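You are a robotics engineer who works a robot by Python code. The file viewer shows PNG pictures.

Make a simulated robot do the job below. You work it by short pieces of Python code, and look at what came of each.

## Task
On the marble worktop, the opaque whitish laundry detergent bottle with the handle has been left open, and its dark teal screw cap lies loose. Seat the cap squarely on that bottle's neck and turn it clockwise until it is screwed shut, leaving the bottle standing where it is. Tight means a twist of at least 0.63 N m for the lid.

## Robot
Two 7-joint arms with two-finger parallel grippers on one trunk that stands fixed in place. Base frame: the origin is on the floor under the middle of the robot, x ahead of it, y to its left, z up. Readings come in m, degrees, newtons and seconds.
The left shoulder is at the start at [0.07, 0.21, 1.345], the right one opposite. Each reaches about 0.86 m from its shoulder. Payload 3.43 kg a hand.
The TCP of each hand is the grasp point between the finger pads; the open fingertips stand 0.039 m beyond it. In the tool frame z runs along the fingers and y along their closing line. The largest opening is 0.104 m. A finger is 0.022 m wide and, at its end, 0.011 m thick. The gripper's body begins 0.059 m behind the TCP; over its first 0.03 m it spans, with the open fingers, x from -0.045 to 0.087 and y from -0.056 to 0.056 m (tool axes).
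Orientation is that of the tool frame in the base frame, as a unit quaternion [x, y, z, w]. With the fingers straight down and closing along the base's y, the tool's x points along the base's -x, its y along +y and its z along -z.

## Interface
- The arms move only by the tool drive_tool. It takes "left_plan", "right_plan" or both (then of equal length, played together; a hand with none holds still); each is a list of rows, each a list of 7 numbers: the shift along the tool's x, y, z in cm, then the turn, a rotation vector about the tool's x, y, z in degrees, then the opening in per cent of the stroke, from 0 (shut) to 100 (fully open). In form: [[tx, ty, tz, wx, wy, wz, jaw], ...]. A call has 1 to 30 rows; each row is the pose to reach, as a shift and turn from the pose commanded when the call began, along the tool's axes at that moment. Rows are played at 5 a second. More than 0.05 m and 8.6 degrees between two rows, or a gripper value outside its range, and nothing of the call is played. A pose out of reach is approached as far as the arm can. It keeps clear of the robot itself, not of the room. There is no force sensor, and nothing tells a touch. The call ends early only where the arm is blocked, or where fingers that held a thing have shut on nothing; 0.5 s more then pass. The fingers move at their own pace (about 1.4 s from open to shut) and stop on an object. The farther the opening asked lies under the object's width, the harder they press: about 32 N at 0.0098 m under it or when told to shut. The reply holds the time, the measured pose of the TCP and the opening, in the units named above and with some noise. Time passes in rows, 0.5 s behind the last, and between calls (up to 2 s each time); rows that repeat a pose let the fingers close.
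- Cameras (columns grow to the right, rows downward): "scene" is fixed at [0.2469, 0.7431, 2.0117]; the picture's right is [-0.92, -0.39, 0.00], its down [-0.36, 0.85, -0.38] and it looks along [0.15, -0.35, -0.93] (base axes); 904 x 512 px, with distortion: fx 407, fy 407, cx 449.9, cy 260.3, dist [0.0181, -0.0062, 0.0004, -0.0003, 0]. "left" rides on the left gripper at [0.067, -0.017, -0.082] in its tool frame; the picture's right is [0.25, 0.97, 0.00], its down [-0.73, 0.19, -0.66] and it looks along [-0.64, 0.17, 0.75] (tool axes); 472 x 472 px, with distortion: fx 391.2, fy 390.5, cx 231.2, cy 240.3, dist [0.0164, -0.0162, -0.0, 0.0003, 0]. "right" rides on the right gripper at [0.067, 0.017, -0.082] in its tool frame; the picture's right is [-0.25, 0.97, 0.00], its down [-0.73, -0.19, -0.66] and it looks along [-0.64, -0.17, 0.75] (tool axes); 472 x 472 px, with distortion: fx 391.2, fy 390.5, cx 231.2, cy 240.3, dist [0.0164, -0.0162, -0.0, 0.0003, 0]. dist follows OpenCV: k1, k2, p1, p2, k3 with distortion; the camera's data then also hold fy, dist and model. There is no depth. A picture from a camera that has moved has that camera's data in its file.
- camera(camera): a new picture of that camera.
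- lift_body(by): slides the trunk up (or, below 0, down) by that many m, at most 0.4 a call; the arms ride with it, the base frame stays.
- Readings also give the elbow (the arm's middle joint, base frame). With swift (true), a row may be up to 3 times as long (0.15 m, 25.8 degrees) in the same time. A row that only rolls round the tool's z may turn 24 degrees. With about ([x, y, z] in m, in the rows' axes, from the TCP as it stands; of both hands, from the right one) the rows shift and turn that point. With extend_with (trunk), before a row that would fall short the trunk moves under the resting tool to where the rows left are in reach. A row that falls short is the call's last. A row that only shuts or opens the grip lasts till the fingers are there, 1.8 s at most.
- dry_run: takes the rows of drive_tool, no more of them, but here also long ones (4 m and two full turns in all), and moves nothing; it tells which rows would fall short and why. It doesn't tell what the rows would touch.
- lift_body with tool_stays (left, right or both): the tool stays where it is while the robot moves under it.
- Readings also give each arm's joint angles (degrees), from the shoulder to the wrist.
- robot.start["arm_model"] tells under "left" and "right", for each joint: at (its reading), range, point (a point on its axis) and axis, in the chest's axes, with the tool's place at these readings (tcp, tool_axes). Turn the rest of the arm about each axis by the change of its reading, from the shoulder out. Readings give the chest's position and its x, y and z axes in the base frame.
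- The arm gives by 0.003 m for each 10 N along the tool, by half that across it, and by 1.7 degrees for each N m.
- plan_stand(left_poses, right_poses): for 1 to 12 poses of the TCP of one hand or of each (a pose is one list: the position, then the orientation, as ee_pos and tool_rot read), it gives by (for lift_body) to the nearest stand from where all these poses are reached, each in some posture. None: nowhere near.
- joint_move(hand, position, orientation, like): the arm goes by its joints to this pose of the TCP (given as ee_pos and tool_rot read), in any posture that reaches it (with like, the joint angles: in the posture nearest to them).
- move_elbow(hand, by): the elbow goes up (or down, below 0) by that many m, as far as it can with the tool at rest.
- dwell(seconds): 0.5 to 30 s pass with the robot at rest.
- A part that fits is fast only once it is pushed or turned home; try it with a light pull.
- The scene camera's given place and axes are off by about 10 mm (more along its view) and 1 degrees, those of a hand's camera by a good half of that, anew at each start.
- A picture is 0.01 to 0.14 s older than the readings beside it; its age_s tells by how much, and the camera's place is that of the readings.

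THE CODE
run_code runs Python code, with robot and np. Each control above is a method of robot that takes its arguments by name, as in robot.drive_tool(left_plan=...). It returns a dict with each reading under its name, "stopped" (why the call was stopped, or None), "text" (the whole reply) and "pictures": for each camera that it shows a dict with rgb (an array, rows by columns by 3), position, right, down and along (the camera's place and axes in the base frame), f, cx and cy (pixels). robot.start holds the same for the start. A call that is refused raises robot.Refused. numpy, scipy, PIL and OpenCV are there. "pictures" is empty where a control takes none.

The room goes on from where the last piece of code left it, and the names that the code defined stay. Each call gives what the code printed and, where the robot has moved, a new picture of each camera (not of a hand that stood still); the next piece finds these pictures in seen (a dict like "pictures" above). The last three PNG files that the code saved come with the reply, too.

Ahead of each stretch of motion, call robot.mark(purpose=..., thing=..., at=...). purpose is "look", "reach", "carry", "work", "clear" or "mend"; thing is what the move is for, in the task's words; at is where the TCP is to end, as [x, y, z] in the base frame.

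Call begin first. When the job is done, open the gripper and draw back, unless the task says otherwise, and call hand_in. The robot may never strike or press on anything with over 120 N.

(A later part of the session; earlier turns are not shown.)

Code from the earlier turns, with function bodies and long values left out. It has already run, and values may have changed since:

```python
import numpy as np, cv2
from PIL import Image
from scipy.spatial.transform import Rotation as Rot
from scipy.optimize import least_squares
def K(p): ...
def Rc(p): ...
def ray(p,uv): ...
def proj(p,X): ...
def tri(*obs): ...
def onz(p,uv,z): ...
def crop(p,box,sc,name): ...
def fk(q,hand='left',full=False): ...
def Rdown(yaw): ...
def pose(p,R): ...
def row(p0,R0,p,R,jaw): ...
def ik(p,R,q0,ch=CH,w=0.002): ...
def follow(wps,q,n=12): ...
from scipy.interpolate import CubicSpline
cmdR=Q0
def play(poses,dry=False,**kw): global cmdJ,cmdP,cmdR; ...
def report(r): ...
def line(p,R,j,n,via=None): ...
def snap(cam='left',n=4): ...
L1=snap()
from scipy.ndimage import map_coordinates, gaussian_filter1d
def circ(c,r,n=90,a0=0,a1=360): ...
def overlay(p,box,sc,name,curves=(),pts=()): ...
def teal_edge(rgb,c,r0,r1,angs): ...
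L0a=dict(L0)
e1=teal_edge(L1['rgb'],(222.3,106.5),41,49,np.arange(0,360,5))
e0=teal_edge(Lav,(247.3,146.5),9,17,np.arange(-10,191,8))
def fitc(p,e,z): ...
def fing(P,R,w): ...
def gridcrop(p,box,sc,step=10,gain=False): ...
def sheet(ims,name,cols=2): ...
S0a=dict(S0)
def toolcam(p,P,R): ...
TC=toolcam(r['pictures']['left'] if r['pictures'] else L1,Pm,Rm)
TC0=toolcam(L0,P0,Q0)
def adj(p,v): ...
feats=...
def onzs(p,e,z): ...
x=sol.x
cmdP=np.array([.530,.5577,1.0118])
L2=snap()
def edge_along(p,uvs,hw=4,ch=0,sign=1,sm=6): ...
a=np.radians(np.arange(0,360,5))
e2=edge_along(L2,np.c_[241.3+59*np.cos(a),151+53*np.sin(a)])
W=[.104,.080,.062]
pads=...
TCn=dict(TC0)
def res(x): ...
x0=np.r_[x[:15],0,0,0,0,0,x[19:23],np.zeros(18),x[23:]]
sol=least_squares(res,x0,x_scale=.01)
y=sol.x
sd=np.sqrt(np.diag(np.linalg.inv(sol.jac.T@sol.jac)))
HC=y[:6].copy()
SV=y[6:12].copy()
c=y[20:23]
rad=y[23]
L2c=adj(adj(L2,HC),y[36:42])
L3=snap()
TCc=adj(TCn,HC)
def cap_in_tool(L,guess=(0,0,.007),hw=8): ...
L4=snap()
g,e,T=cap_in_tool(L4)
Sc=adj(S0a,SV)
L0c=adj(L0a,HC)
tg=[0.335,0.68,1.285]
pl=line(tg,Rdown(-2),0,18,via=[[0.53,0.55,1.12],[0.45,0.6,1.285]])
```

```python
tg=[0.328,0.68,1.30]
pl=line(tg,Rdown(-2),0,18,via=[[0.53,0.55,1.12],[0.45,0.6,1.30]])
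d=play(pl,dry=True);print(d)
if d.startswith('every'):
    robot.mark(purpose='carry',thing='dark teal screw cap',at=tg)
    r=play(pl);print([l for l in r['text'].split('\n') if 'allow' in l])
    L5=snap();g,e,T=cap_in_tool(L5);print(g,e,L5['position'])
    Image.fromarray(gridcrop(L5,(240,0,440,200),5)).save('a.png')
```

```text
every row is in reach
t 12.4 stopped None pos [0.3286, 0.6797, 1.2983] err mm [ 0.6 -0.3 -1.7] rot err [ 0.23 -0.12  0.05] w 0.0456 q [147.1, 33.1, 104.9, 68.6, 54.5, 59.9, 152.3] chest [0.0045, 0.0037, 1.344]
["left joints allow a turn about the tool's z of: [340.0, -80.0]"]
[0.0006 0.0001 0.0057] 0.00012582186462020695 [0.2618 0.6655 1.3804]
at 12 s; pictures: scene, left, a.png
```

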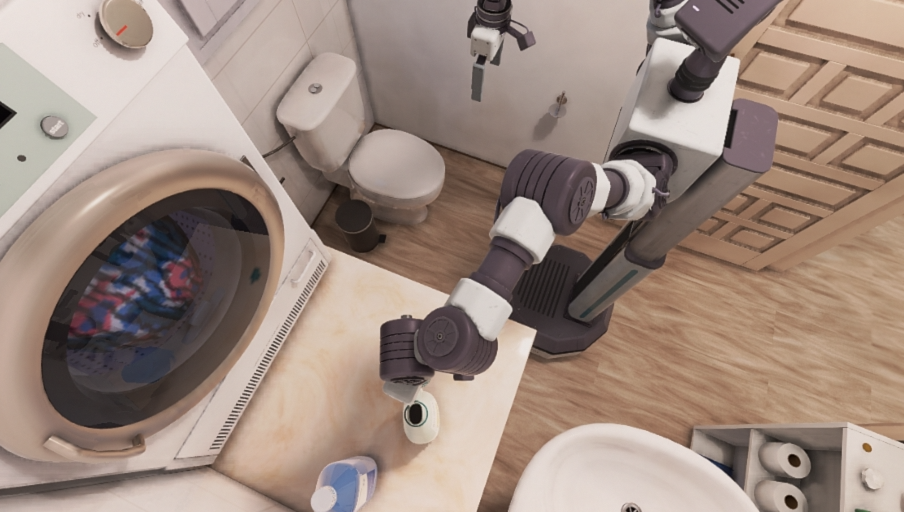

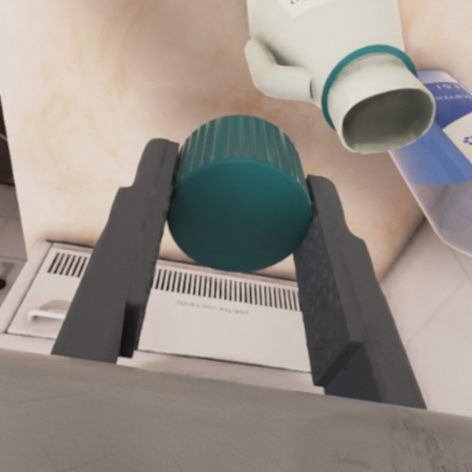

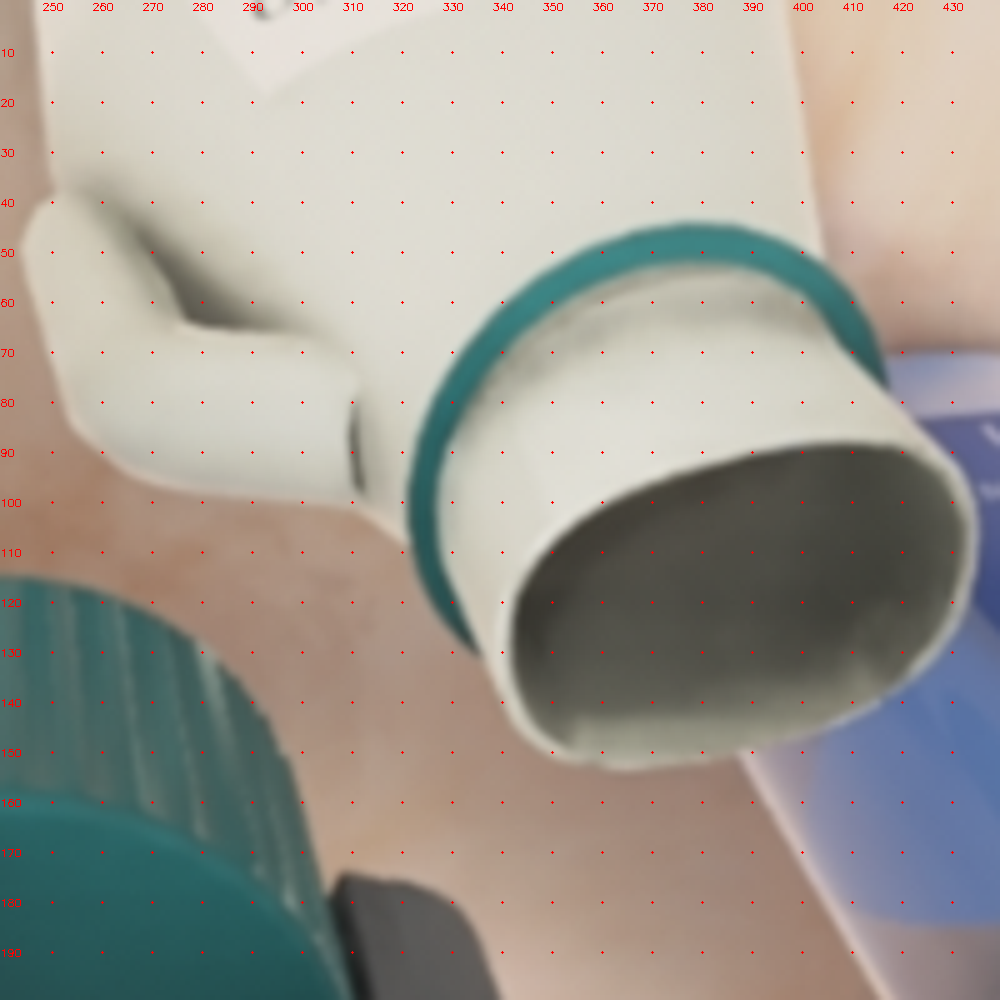

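```python
L5c=adj(L5,HC)
mouth5=np.array([(340.5,128),(341.5,117),(346,108),(353,102),(362,97),(375,92.5),(390,88.7),(405,87),(418,87.3),(427,90.5),(433,97),(435,107),(434,118),(430,128),(422,136.5),(412,142),(400,146.5),(387,150.5),(375,152.7),(364,153.8),(353,152.3),(345,147),(341,138)])
ring5=np.array([(334,130),(325,120),(321.3,106),(322,90),(327,75),(336,62.5),(348,53),(362,46.5),(379,43.8),(394,46),(405,52),(413,62),(417,75)])
def fit_oval(X):
    def f(v):
        d=(X[:,:2]-v[:2])@np.array([[np.cos(v[4]),-np.sin(v[4])],[np.sin(v[4]),np.cos(v[4])]])
        return ((np.abs(d[:,0]/v[2])**v[5]+np.abs(d[:,1]/v[3])**v[5])**(1/v[5])-1)*.018
    so=least_squares(f,np.r_[X[:,:2].mean(0),.014,.021,.3,2.5],x_scale=[.01]*4+[1,1]);return so.x,so.fun.std()
for z in(1.17,1.18,1.19,1.2,1.21,1.22):
    print(z,fit_oval(onzs(L5c,mouth5,z)),'scene',onz(Sc,(415.0,413.0),z)[:2])
for z in(1.15,1.16,1.17,1.18,1.19):
    print(z,fitc(L5c,ring5,z),'scene',onz(Sc,(415.7,413.4),z)[:2])
```

```text
1.17 (array([0.3318, 0.7707, 0.0193, 0.0266, 0.457 , 2.683 ]), np.float64(0.0002245114061225741)) scene [0.317  0.7372]
1.18 (array([0.3282, 0.7657, 0.0184, 0.0254, 0.457 , 2.683 ]), np.float64(0.00022451140612258054)) scene [0.3162 0.7372]
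1.19 (array([0.3247, 0.7608, 0.0175, 0.0242, 0.457 , 2.683 ]), np.float64(0.0002245114061424058)) scene [0.3153 0.7373]
1.2 (array([0.3211, 0.7559, 0.0166, 0.023 , 0.457 , 2.683 ]), np.float64(0.00022451140613584004)) scene [0.3145 0.7373]
1.21 (array([0.3176, 0.751 , 0.0157, 0.0218, 0.457 , 2.683 ]), np.float64(0.0002245114061316791)) scene [0.3136 0.7374]
1.22 (array([0.314 , 0.7461, 0.0149, 0.0205, 0.457 , 2.683 ]), np.float64(0.00022451140612932791)) scene [0.3128 0.7374]
1.15 (array([0.3251, 0.7612, 0.0286]), np.float64(0.00023554048761996232)) scene [0.3171 0.7372]
1.16 (array([0.3221, 0.7571, 0.0274]), np.float64(0.00022562214428423428)) scene [0.3163 0.7373]
1.17 (array([0.3191, 0.753 , 0.0262]), np.float64(0.00021571250489170864)) scene [0.3154 0.7373]
1.18 (array([0.3161, 0.7488, 0.025 ]), np.float64(0.0002058116717908361)) scene [0.3146 0.7373]
1.19 (array([0.3131, 0.7447, 0.0238]), np.float64(0.00019592018885925946)) scene [0.3138 0.7374]
at 12 s; pictures: none, as the robot has not moved
```

```python
for yaw in(10,25,40,55,70):
    print(yaw,play([([.311,.741,1.30],Rdown(yaw),0),([.311,.741,1.24],Rdown(yaw),0)],dry=True))
q=np.array(r['left_joint angles'])
for yaw in(10,25,40,55):
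    follow([(cmdP,-2,0),([.311,.741,1.30],yaw,0),([.311,.741,1.24],yaw,0)],q);print()
for n in (33,34,35,36,37):
    print(n,play([([.311,.741,1.30],Rdown(20),0)]+[([.311,.741,1.24],Rdown(20-a),0) for a in np.linspace(0,n*10,12)],dry=True))
```

```text
10 every row is in reach
25 every row is in reach
40 every row is in reach
55 every row is in reach
70 every row is in reach
[0.311, 0.741, 1.3] 10 0 [151.  47. 114.  49.  44.  74. 159.] 0.0 elbow [0.19 0.49 1.54]
[0.311, 0.741, 1.24] 10 0 [144.  47. 112.  55.  46.  63. 158.] 0.0 elbow [0.21 0.49 1.52]

[0.311, 0.741, 1.3] 25 0 [152.  46. 115.  51.  38.  74. 169.] 0.0 elbow [0.19 0.48 1.54]
[0.311, 0.741, 1.24] 25 0 [145.  47. 114.  57.  40.  64. 168.] 0.0 elbow [0.21 0.49 1.52]

[0.311, 0.741, 1.3] 40 0 [153.  44. 118.  55.  23.  74. 172.] 0.0 elbow [0.19 0.48 1.55]
[0.311, 0.741, 1.24] 40 0 [148.  46. 118.  60.  24.  65. 171.] 0.0 elbow [0.2  0.48 1.53]

[0.311, 0.741, 1.3] 55 0 [154.  44. 124.  57.   3.  74. 172.] 0.0 elbow [0.19 0.47 1.56]
[0.311, 0.741, 1.24] 55 0 [151.  46. 125.  62.   4.  65. 172.] 0.0 elbow [0.19 0.48 1.54]

33 left hand would fall short: row 9, 10, 11, 12 (row 9: joint 3, 7 at its end (1 is at the shoulder); short by 0.002 m and 78.0 degrees; another posture of the arm reaches the last pose; with extend_with the robot looks for a place from which the rows are in reach)
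34 left hand would fall short: row 9, 10, 11, 12 (row 9: joint 3, 7 at its end (1 is at the shoulder); short by 0.001 m and 72.0 degrees; another posture of the arm reaches the last pose; with extend_with the robot looks for a place from which the rows are in reach)
35 left hand would fall short: row 9, 10, 11 (row 9: joint 3, 7 at its end (1 is at the shoulder); short by 0.001 m and 65.0 degrees; another posture of the arm reaches the last pose; with extend_with the robot looks for a place from which the rows are in reach)
36 left hand would fall short: row 9, 10, 11 (row 9: joint 3, 7 at its end (1 is at the shoulder); short by 0.001 m and 58.0 degrees; another posture of the arm reaches the last pose; with extend_with the robot looks for a place from which the rows are in reach)
37 left hand would fall short: row 9, 10, 11 (row 9: joint 3, 7 at its end (1 is at the shoulder); short by 0.002 m and 52.0 degrees; another posture of the arm reaches the last pose; with extend_with the robot looks for a place from which the rows are in reach)
at 12 s; pictures: scene
```

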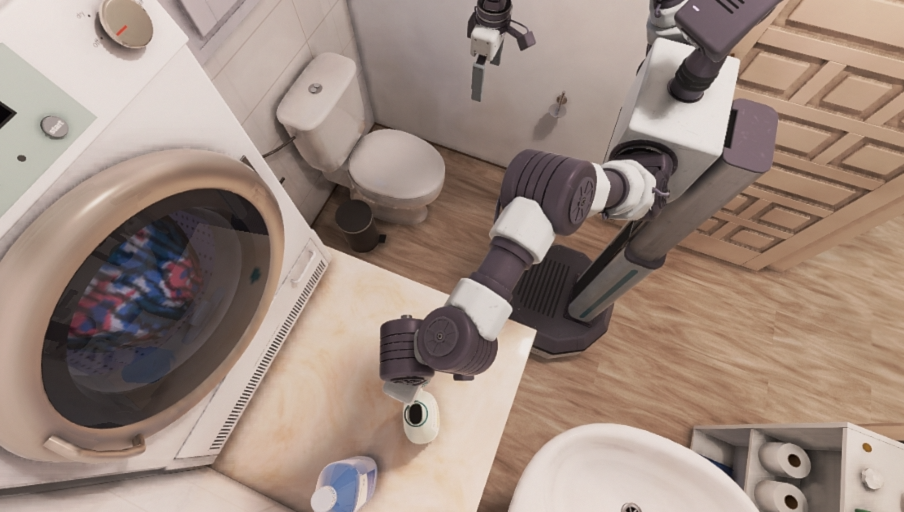

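```python
tg=[.311,.741,1.293]
base=row(cmdP,cmdR,[.311,.741,1.24],cmdR,0)
for n in(360,390,420):
    print(n,robot.dry_run(left_plan=[row(cmdP,cmdR,tg,Rdown(60),0)]+[base[:5]+[float(-62+a),0] for a in np.linspace(0,n,14)])['text'])
pl=line(tg,Rdown(60),0,11)
d=play(pl,dry=True);print(d)
if d.startswith('every'):
    robot.mark(purpose='carry',thing='dark teal screw cap',at=tg)
    r=play(pl);print([l for l in r['text'].split('\n') if 'allow' in l])
    L6=snap();g,e,T=cap_in_tool(L6);print(g,e,L6['position'])
    Image.fromarray(gridcrop(L6,(140,0,340,200),5)).save('a.png')
```

```text
360 every row is in reach
390 every row is in reach
420 every row is in reach
every row is in reach
t 15.1 stopped None pos [0.3124, 0.7407, 1.2948] err mm [ 1.4 -0.3  1.8] rot err [ 0.16 -0.04 -0.41] w 0.0456 q [155.5, 42.6, 124.3, 60.1, -0.8, 71.7, 173.5] chest [0.0043, 0.0039, 1.3445]
["left joints allow a turn about the tool's z of: [360.0, -40.0]"]
[0.0004 0.0002 0.006 ] 7.221746466954185e-05 [0.2938 0.6744 1.3751]
at 15 s; pictures: scene, left, a.png
```

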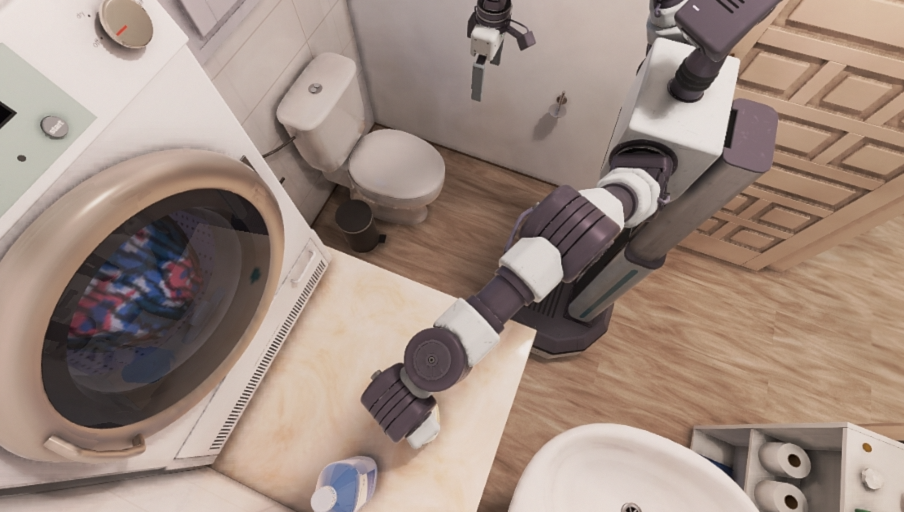

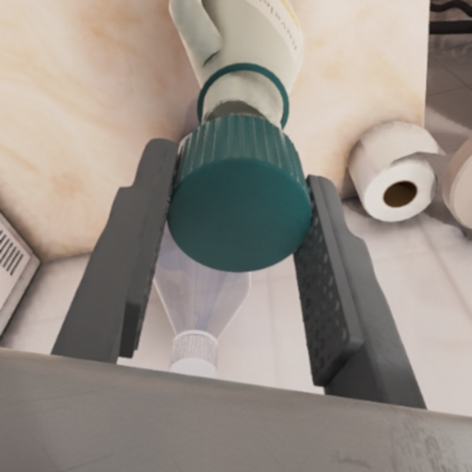

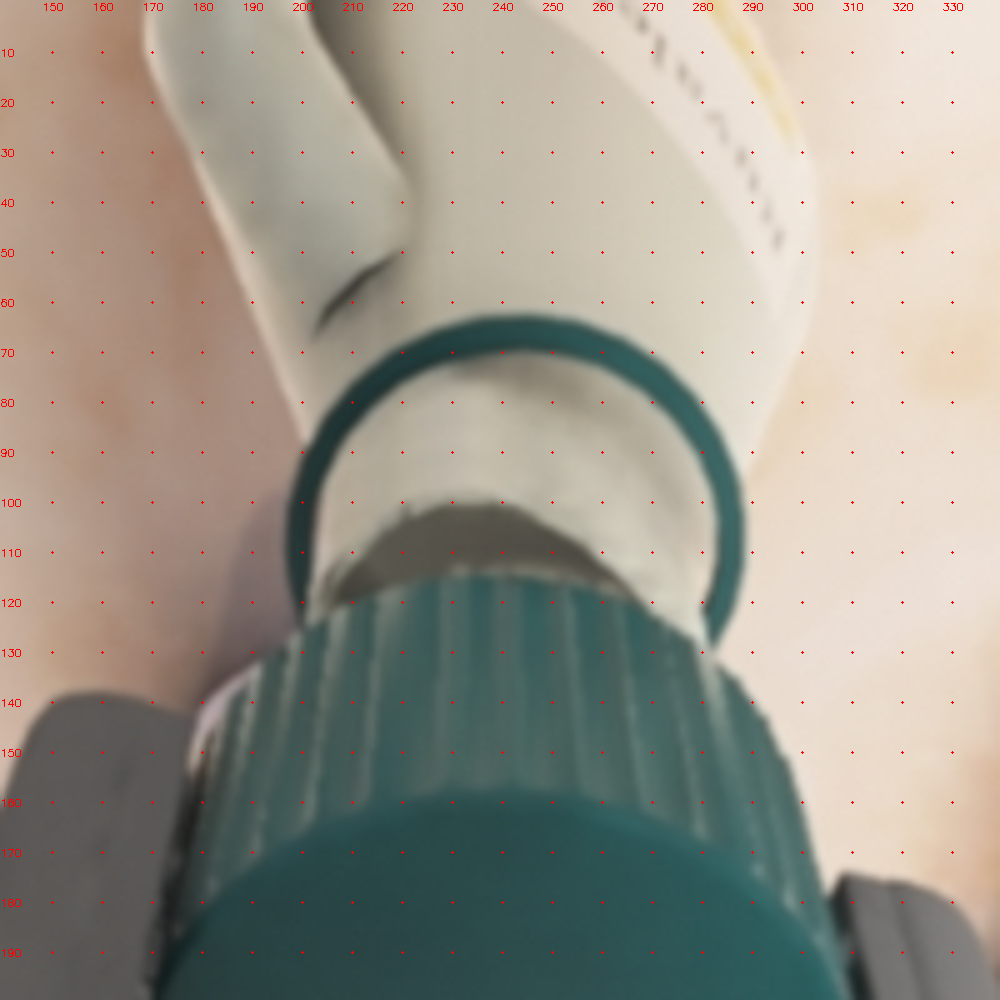

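```python
L6c=adj(L6,HC)
ring6=np.array([(200,122),(197,111),(197.3,99),(201,88),(208,77),(218,68.5),(230,63.8),(244,62.3),(258,64.3),(270,70),(280,79.5),(286,91),(288.6,104),(287.6,117),(284,127)])
def dens(p,n=40):
    t=np.r_[0,np.cumsum(np.linalg.norm(np.diff(p,axis=0),axis=1))];return CubicSpline(t,p)(np.linspace(3,t[-1]-3,n))
ring6e=edge_along(L6,dens(ring6),hw=2.5);ring5e=edge_along(L5,dens(ring5),hw=2.5)
for z in(1.18,1.185,1.19,1.195,1.2,1.205):
    print(z,fitc(L5c,ring5e,z)[0],fitc(L6c,ring6e,z)[0])
in5=edge_along(L5,dens(np.vstack([mouth5,mouth5[:1]]),60),hw=3.5)
in6=np.array([(207,115),(213,108),(222,102.5),(232,100),(242,100.7),(250,104.5),(258,110),(265,117)])
for z in(1.205,1.21,1.215,1.22,1.225,1.23):
    v,e=fit_oval(onzs(L5c,mouth5,z));X=onzs(L6c,in6,z)
    dd=(X[:,:2]-v[:2])@np.array([[np.cos(v[4]),-np.sin(v[4])],[np.sin(v[4]),np.cos(v[4])]])
    print(z,v,(((np.abs(dd[:,0]/v[2])**v[5]+np.abs(dd[:,1]/v[3])**v[5])**(1/v[5])-1)*20).round(1))
def tool_from_cam(p):
    R=Rc(p).T@Rc(TCn);return p['position']-R@TCn['position'],Rot.from_matrix(R)
for L in(L5,L6):
    P,R=tool_from_cam(L);print(P,(R*Rdown(0).inv()).as_euler('xyz',degrees=True))
```

```text
1.18 [0.3162 0.749  0.0247] [0.3124 0.7509 0.0247]
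1.185 [0.3147 0.7469 0.0241] [0.3119 0.7489 0.0241]
1.19 [0.3132 0.7449 0.0235] [0.3114 0.7468 0.0235]
1.195 [0.3118 0.7428 0.023 ] [0.3109 0.7447 0.0229]
1.2 [0.3103 0.7408 0.0224] [0.3104 0.7426 0.0223]
1.205 [0.3088 0.7387 0.0218] [0.3099 0.7405 0.0217]
1.205 [0.3193 0.7535 0.0162 0.0224 0.457  2.683 ] [-4.7 -3.8 -2.4 -0.2  2.2  3.5  4.6  5. ]
1.21 [0.3176 0.751  0.0157 0.0218 0.457  2.683 ] [-4.3 -3.6 -2.7 -0.9  1.2  2.3  3.4  3.8]
1.215 [0.3158 0.7485 0.0153 0.0211 0.457  2.683 ] [-3.9 -3.3 -2.8 -1.5  0.2  1.2  2.1  2.5]
1.22 [0.314  0.7461 0.0149 0.0205 0.457  2.683 ] [-3.4 -3.  -2.9 -2.1 -0.8 -0.   0.8  1.1]
1.225 [0.3122 0.7436 0.0144 0.0199 0.457  2.683 ] [-2.8 -2.5 -2.8 -2.6 -1.7 -1.3 -0.6 -0.3]
1.23 [0.3105 0.7412 0.014  0.0193 0.457  2.683 ] [-2.1 -2.  -2.5 -2.9 -2.6 -2.5 -2.  -1.8]
[0.3296 0.6805 1.2986] [ 0.0446 -0.087  -1.9626]
[0.3127 0.7413 1.2933] [ 0.044  -0.1406 59.8038]
at 15 s; pictures: none, as the robot has not moved
```

```python
tg=[.3092,.743,1.264]
robot.mark(purpose='carry',thing='dark teal screw cap',at=tg)
r=play(line(tg,Rdown(59),0,4))
L7=snap();L7c=adj(L7,HC)
P,R=tool_from_cam(L7);print(P,(R*Rdown(0).inv()).as_euler('xyz',degrees=True))
RC=np.array([.3108,.7435,1.197])
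overlay(L7c,(150,40,330,180),6,'a.png',[circ(RC,.0227),circ([P[0],P[1],1.197],.0227)])
```

```text
t 16.4 stopped None pos [0.3105, 0.7433, 1.2639] err mm [ 1.3  0.3 -0.1] rot err [0.04 0.16 0.08] w 0.0456 q [154.1, 44.4, 125.1, 62.0, -0.7, 67.9, 172.8] chest [0.0044, 0.0039, 1.3445]
[0.311  0.7435 1.2625] [-0.0497  0.0112 59.1667]
at 16 s; pictures: scene, left, a.png
```

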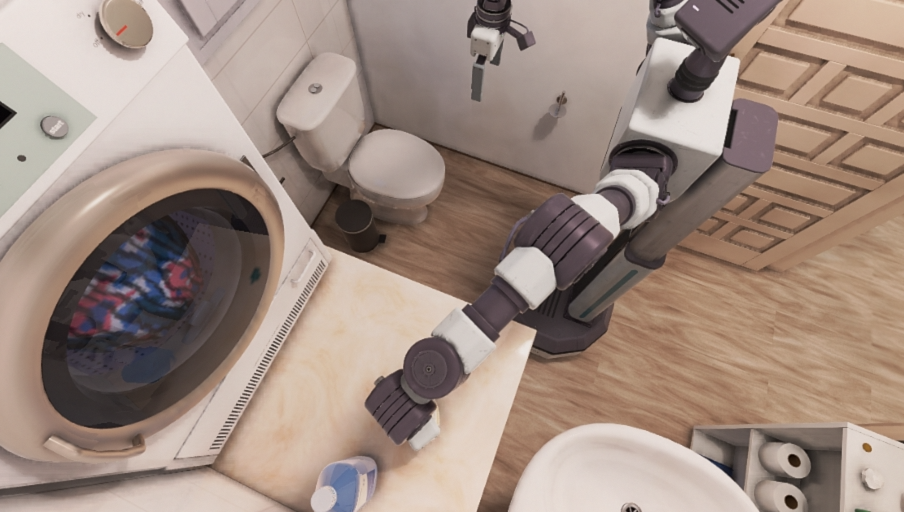

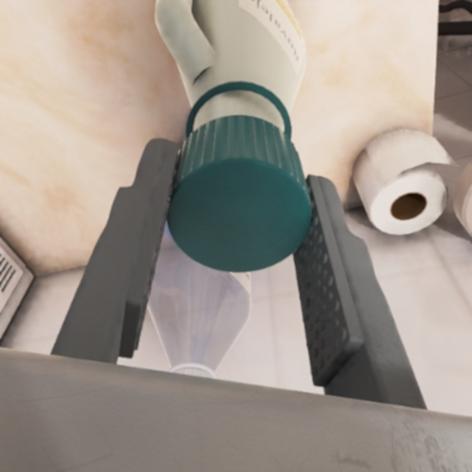

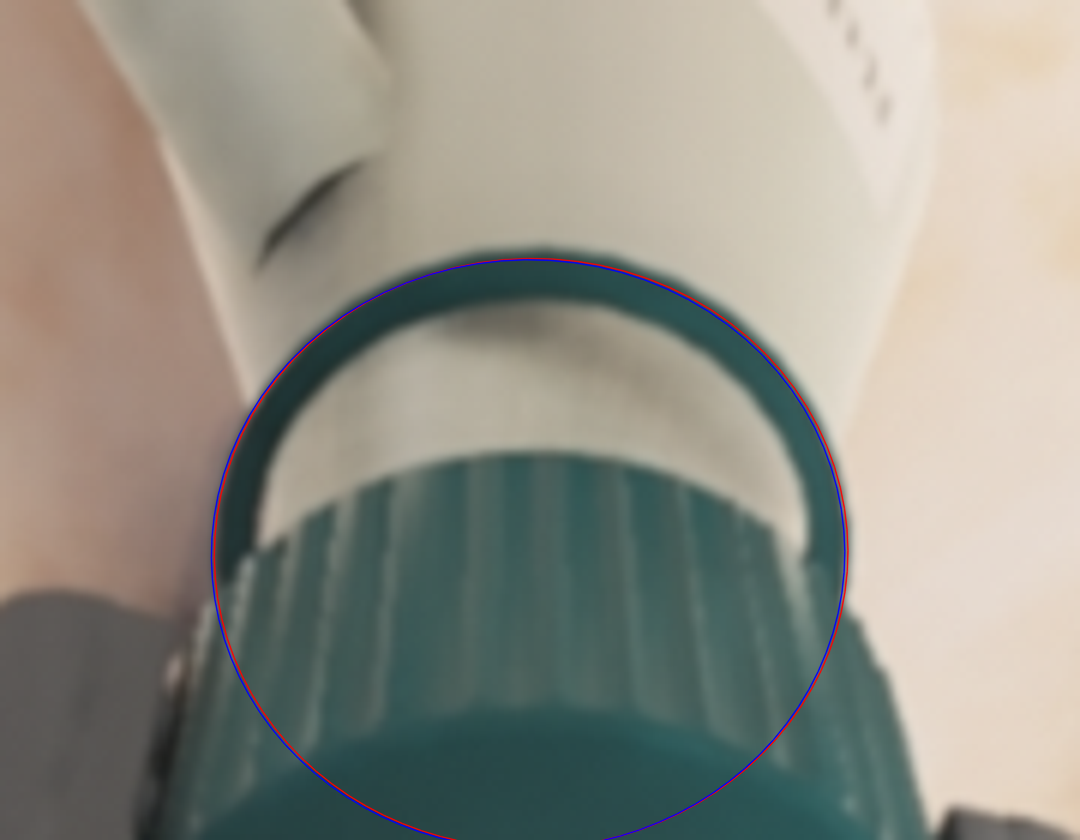

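```python
tg=[.3092,.7428,1.236]
robot.mark(purpose='carry',thing='dark teal screw cap',at=tg)
r=play(line([.3092,.7428,1.251],Rdown(59),0,3))
if r['left_ee_pos'][2]<1.2535 and not r['stopped']:
    r=play(line(tg,Rdown(59),0,4))
L8=snap();L8c=adj(L8,HC)
P,R=tool_from_cam(L8);print(P,(R*Rdown(0).inv()).as_euler('xyz',degrees=True),cap_in_tool(L8)[0])
overlay(L8c,(150,40,330,180),6,'a.png',[circ(RC,.0227)])
```

```text
t 17.2 stopped None pos [0.3111, 0.7435, 1.2501] err mm [ 1.9  0.7 -0.9] rot err [0.04 0.16 0.08] w 0.0456 q [153.4, 45.0, 125.6, 63.0, -0.7, 66.1, 172.8] chest [0.0044, 0.0039, 1.3445]
t 18.4 stopped None pos [0.3107, 0.7423, 1.2381] err mm [ 1.5 -0.5  2.1] rot err [0.24 0.27 0.08] w 0.0456 q [152.7, 45.6, 126.0, 64.0, -0.8, 64.2, 172.7] chest [0.0035, 0.0031, 1.3455]
[0.3118 0.7435 1.2389] [ 0.2239 -0.0791 59.2097] [0.0003 0.0002 0.0061]
at 18 s; pictures: scene, left, a.png
```

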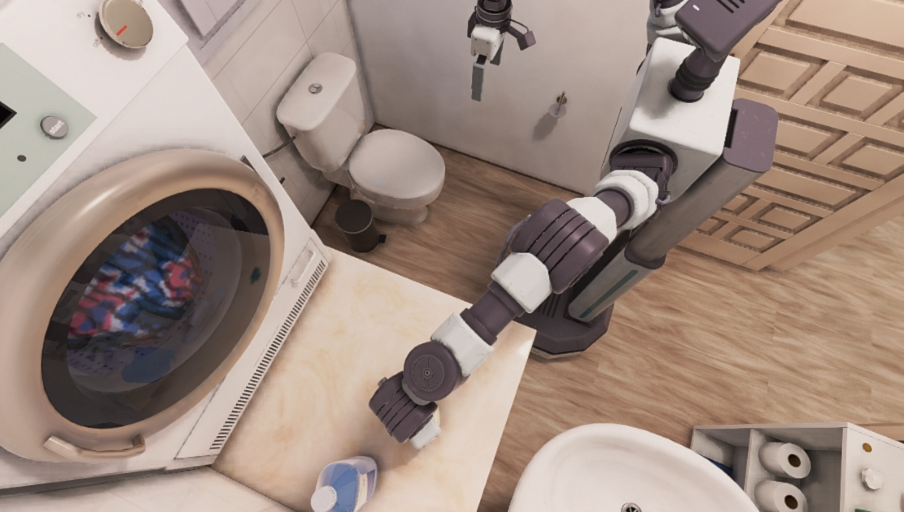

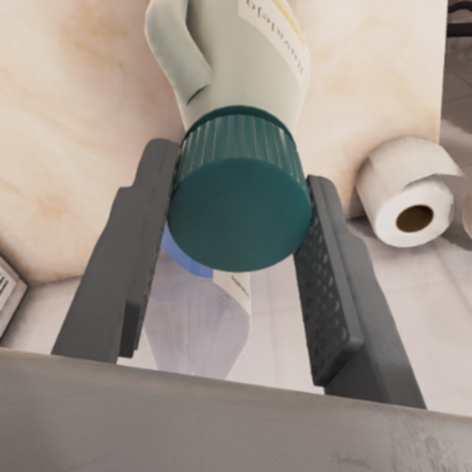

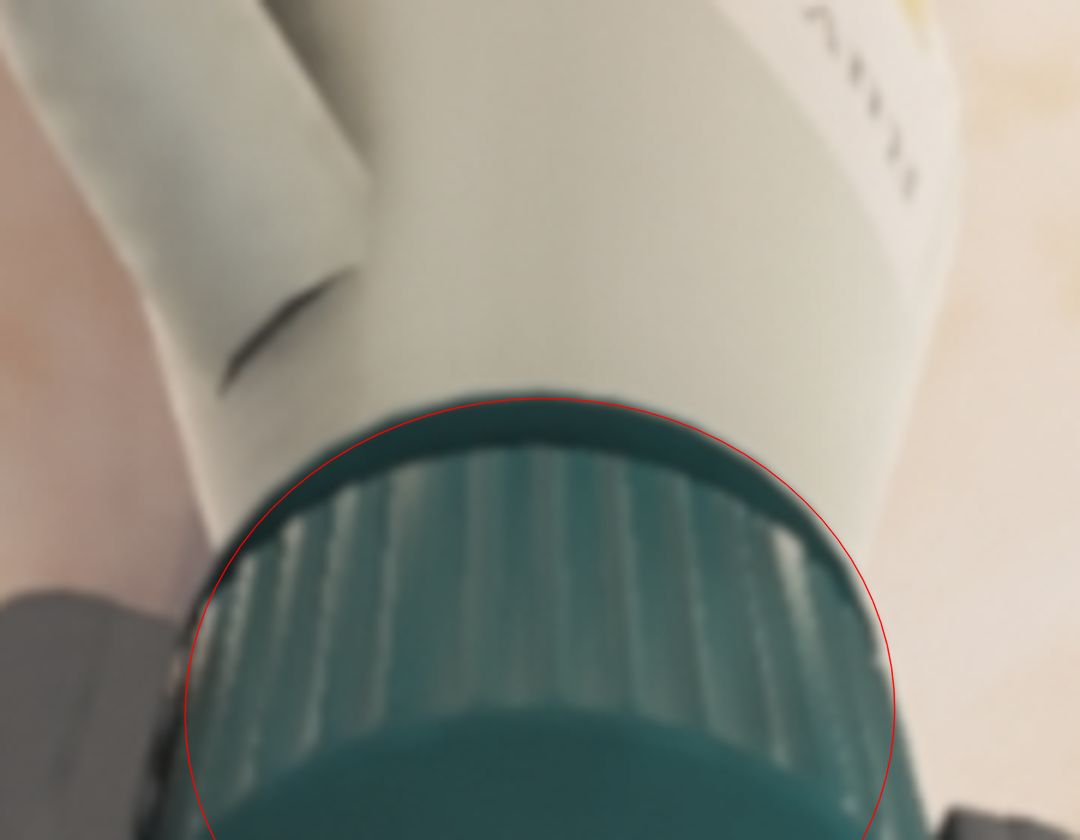

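```python
yawc=59.
def turn(angles,p):
    global yawc
    pl=[(np.array(p,float),Rdown(yawc-a),0) for a in angles]
    robot.mark(purpose='work',thing='dark teal screw cap',at=[float(v) for v in p])
    r=play(pl);yawc-=angles[-1];return r
def look():
    L=snap();Lc=adj(L,HC);P,R=tool_from_cam(L)
    e=(R*cmdR.inv()).as_rotvec(degrees=True)
    print('yaw',yawc,'tcp',P,'rot err',e.round(2),'cap',cap_in_tool(L)[0]);return Lc
r=turn([7,20,36,52,68,84,100,113,120],[.3098,.743,1.234])
L9c=look()
overlay(L9c,(120,0,360,180),4,'a.png',[circ(RC,.0227)])
S9=snap('scene');sheet([gridcrop(S0a,(370,370,470,470),6),gridcrop(S9,(370,370,470,470),6)],'b.png')
```

```text
t 20.5 stopped None pos [0.3111, 0.7415, 1.2369] err mm [ 1.3 -1.5  2.9] rot err [ 0.14 -0.22 -0.08] w 0.0456 q [144.0, 46.6, 110.3, 56.4, 47.3, 61.4, 87.3] chest [0.0038, 0.0021, 1.3447]
yaw -61.0 tcp [0.3112 0.7423 1.2364] rot err [ 0.04 -0.11 -0.02] cap [0.0003 0.0002 0.0061]
at 20 s; pictures: scene, left, a.png, b.png
```

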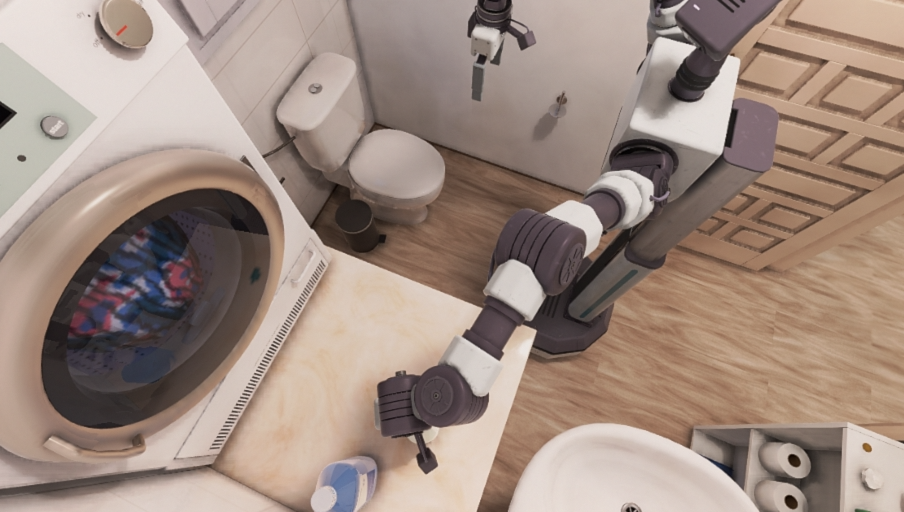

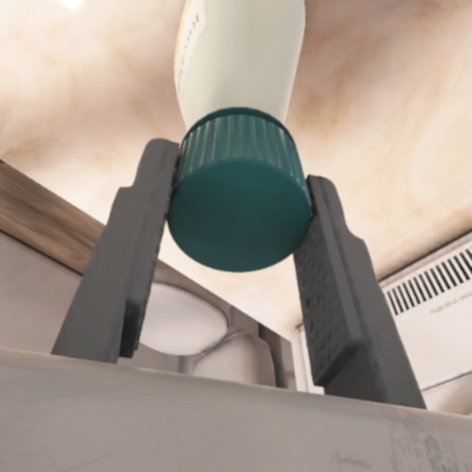

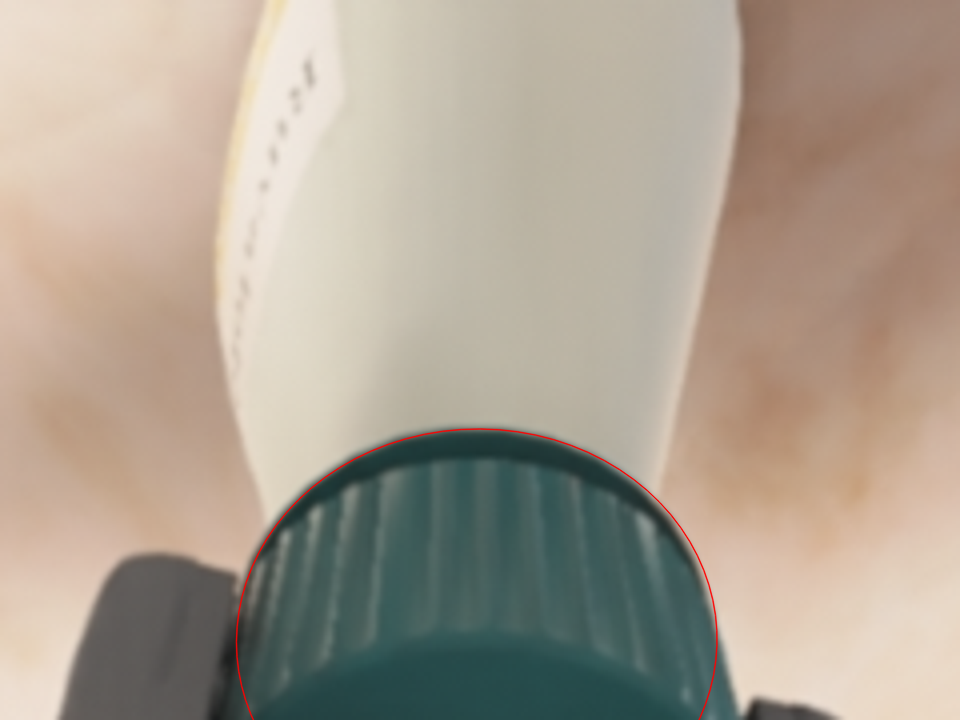

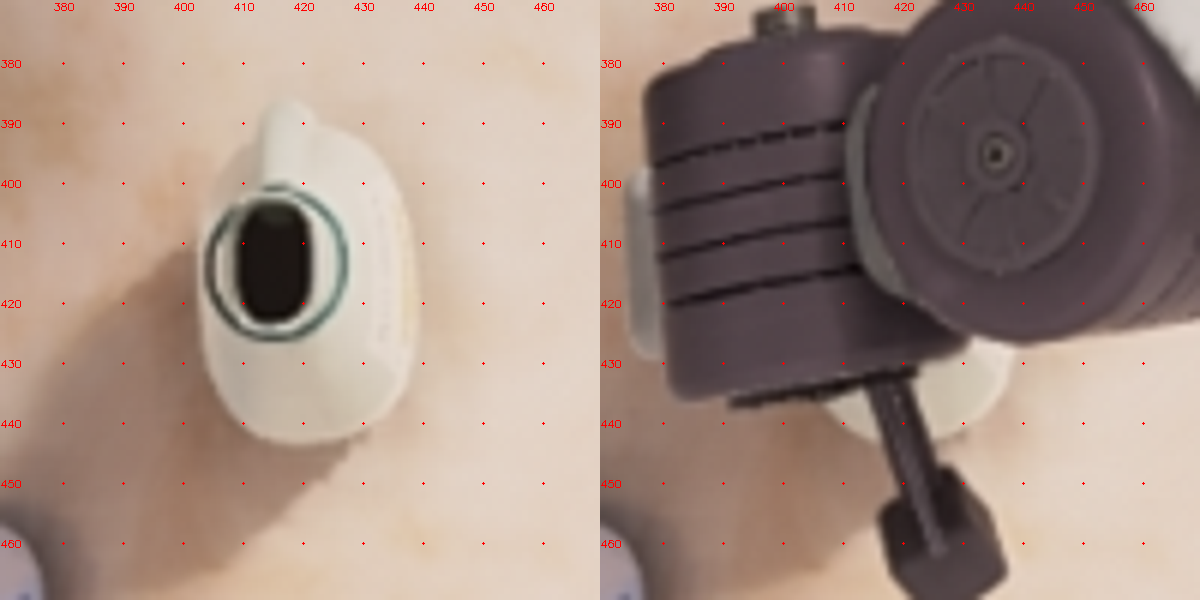

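```python
r=turn([7,20,36,52,68,84,99,110,115],[.3098,.7433,1.2295])
L10c=look()
overlay(L10c,(120,0,360,180),4,'a.png',[circ(RC,.0227)])
S10=snap('scene');sheet([gridcrop(S0a,(370,370,470,470),6),gridcrop(S10,(370,370,470,470),6)],'b.png')
```

```text
t 22.9 stopped None pos [0.3108, 0.7425, 1.2356] err mm [ 1.  -0.8  6.1] rot err [ 0.11  0.12 -0.1 ] w 0.0456 q [138.4, 51.2, 105.6, 43.9, 69.7, 59.1, -8.4] chest [0.0026, 0.0016, 1.3448]
yaw -176.0 tcp [0.3099 0.7423 1.2362] rot err [ 0.16  0.21 -0.27] cap [0.0003 0.0002 0.0061]
at 23 s; pictures: scene, left, a.png, b.png
```

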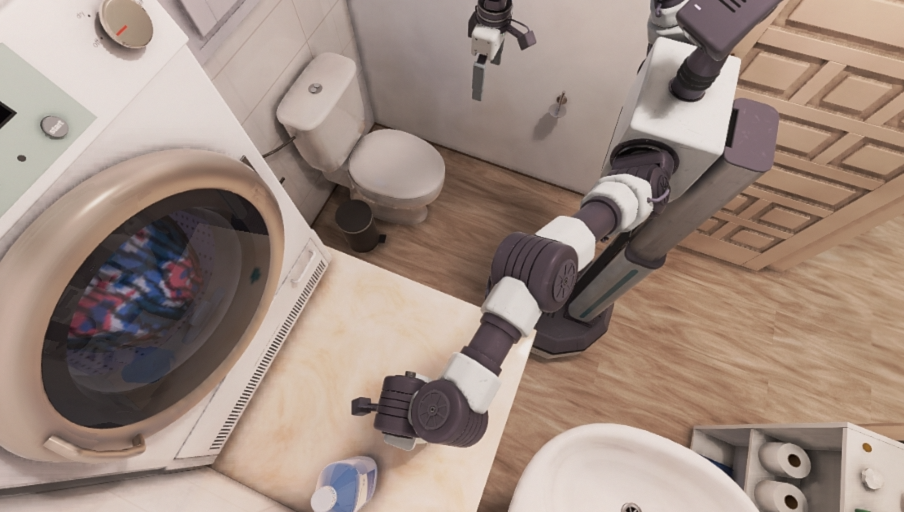

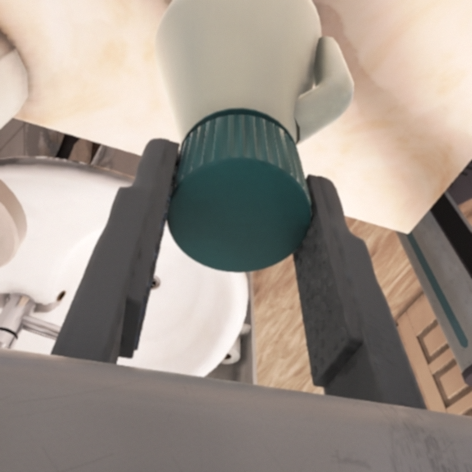

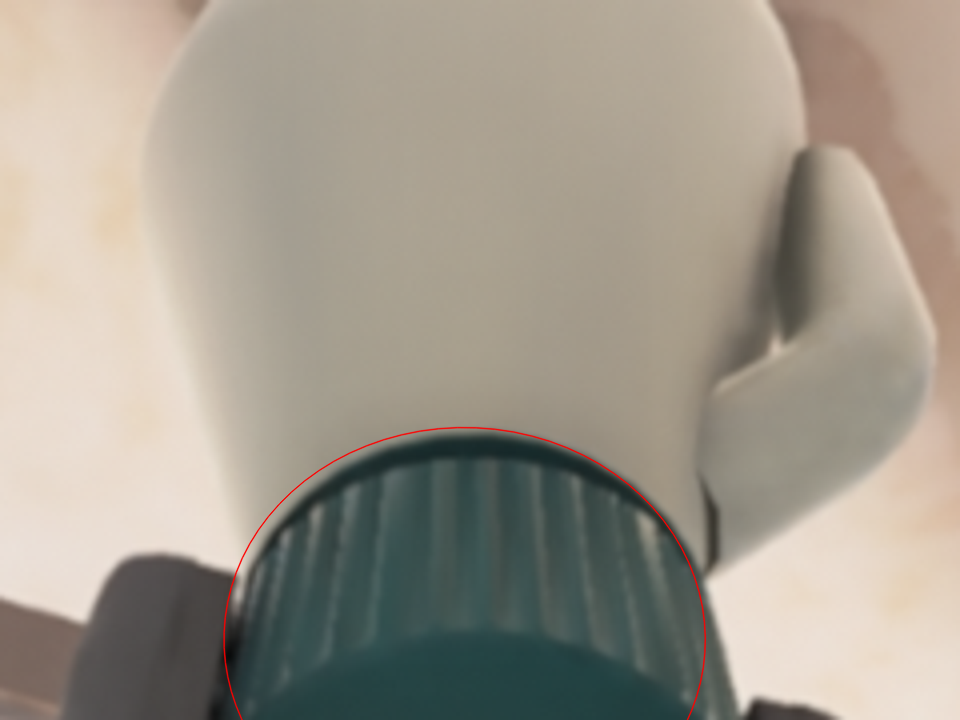

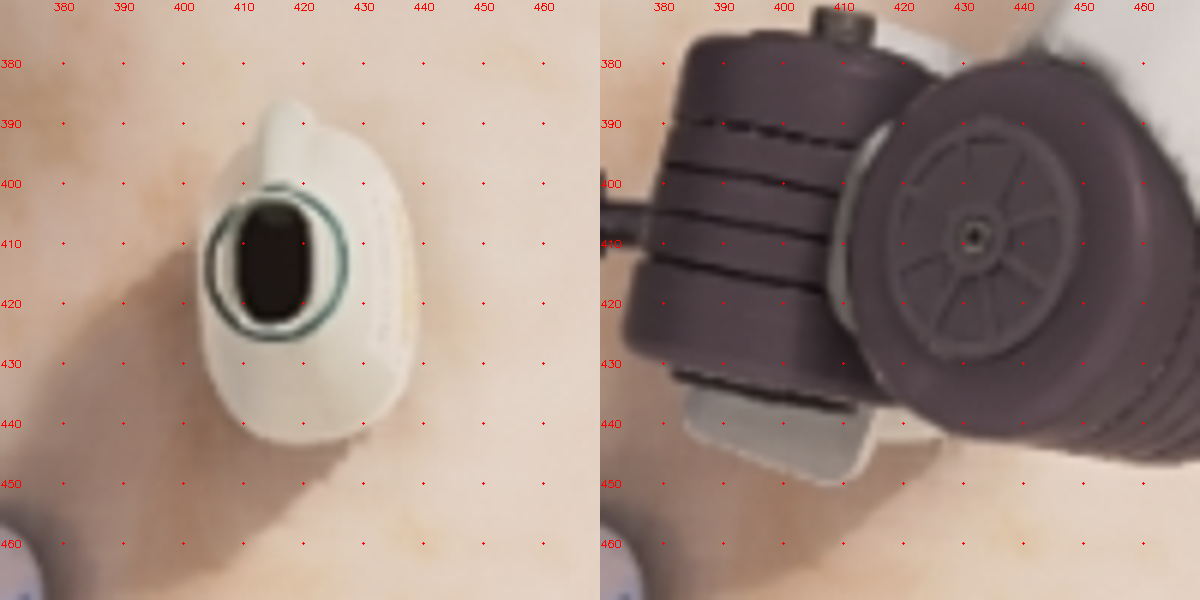

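```python
sheet([gridcrop(L8,(130,0,240,110),5),gridcrop(L10c,(270,30,380,140),5),gridcrop(L7,(130,0,240,110),5),gridcrop(L5,(230,10,340,120),5)],'a.png')
A1=tri((L6c,(202.3,67)),(L7c,(193,85)),(L8c,(186.5,105.5)),(L5c,(312,99)));A2=tri((L6c,(218.5,50.3)),(L7c,(210.3,66.7)),(L8c,(209.3,84.3)),(L5c,(310.5,78)))
print(A1,A2,proj(L10c,[A1[0],A2[0]]))
m=(A1[0]+A2[0])/2-RC;print(np.degrees(np.arctan2(m[1],m[0])))
```

```text
(array([0.3262, 0.723 , 1.1784]), [0.0011418101689138875, 0.0005736902375193214, 0.000552606521214433, 0.0016702750535041119]) (array([0.3163, 0.7186, 1.1758]), [0.0009342465650497929, 0.00036740224137868534, 0.0003708034652119936, 0.00126867043187156]) [[296.7366 123.3525]
 [295.7424 144.8402]]
-65.22098882730934
at 23 s; pictures: a.png
```

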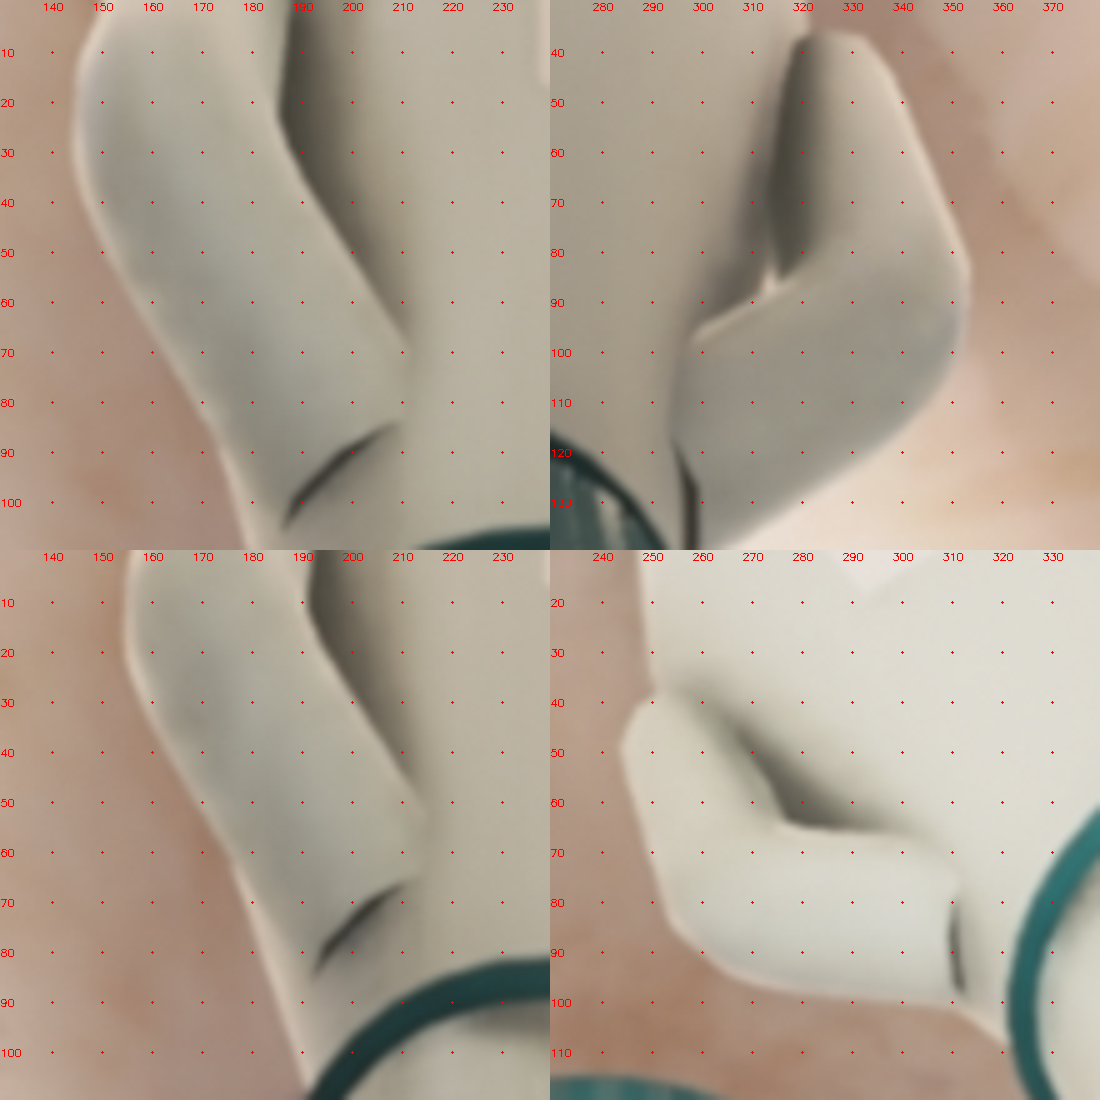

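```python
PP=[.3100,.7436,1.2250]
def lag(r): return (Rot.from_quat(r['left_tool_rot'])*cmdR.inv()).as_rotvec(degrees=True)[2]
r=turn([7,20,32,41,45],PP)
def hview(Lc,name='a.png'):
    u=np.array([np.cos(np.radians(-65)),np.sin(np.radians(-65)),0])
    overlay(Lc,(130,0,370,180),4,name,[circ(RC,.0227),np.array([RC+u*.025-[0,0,.019],RC+u*.055-[0,0,.035]])],[A1[0],A2[0]])
L11c=look();hview(L11c)
```

```text
t 24.1 stopped None pos [0.3108, 0.7404, 1.2351] err mm [ 0.8 -3.2 10.1] rot err [-0.11  0.04  0.5 ] w 0.0456 q [138.7, 51.4, 106.7, 44.3, 68.0, 59.9, -53.9] chest [0.0018, -0.0016, 1.3462]
yaw -221.0 tcp [0.3101 0.7418 1.2363] rot err [-0.04 -0.08  0.73] cap [0.0004 0.0002 0.0061]
at 24 s; pictures: scene, left, a.png
```

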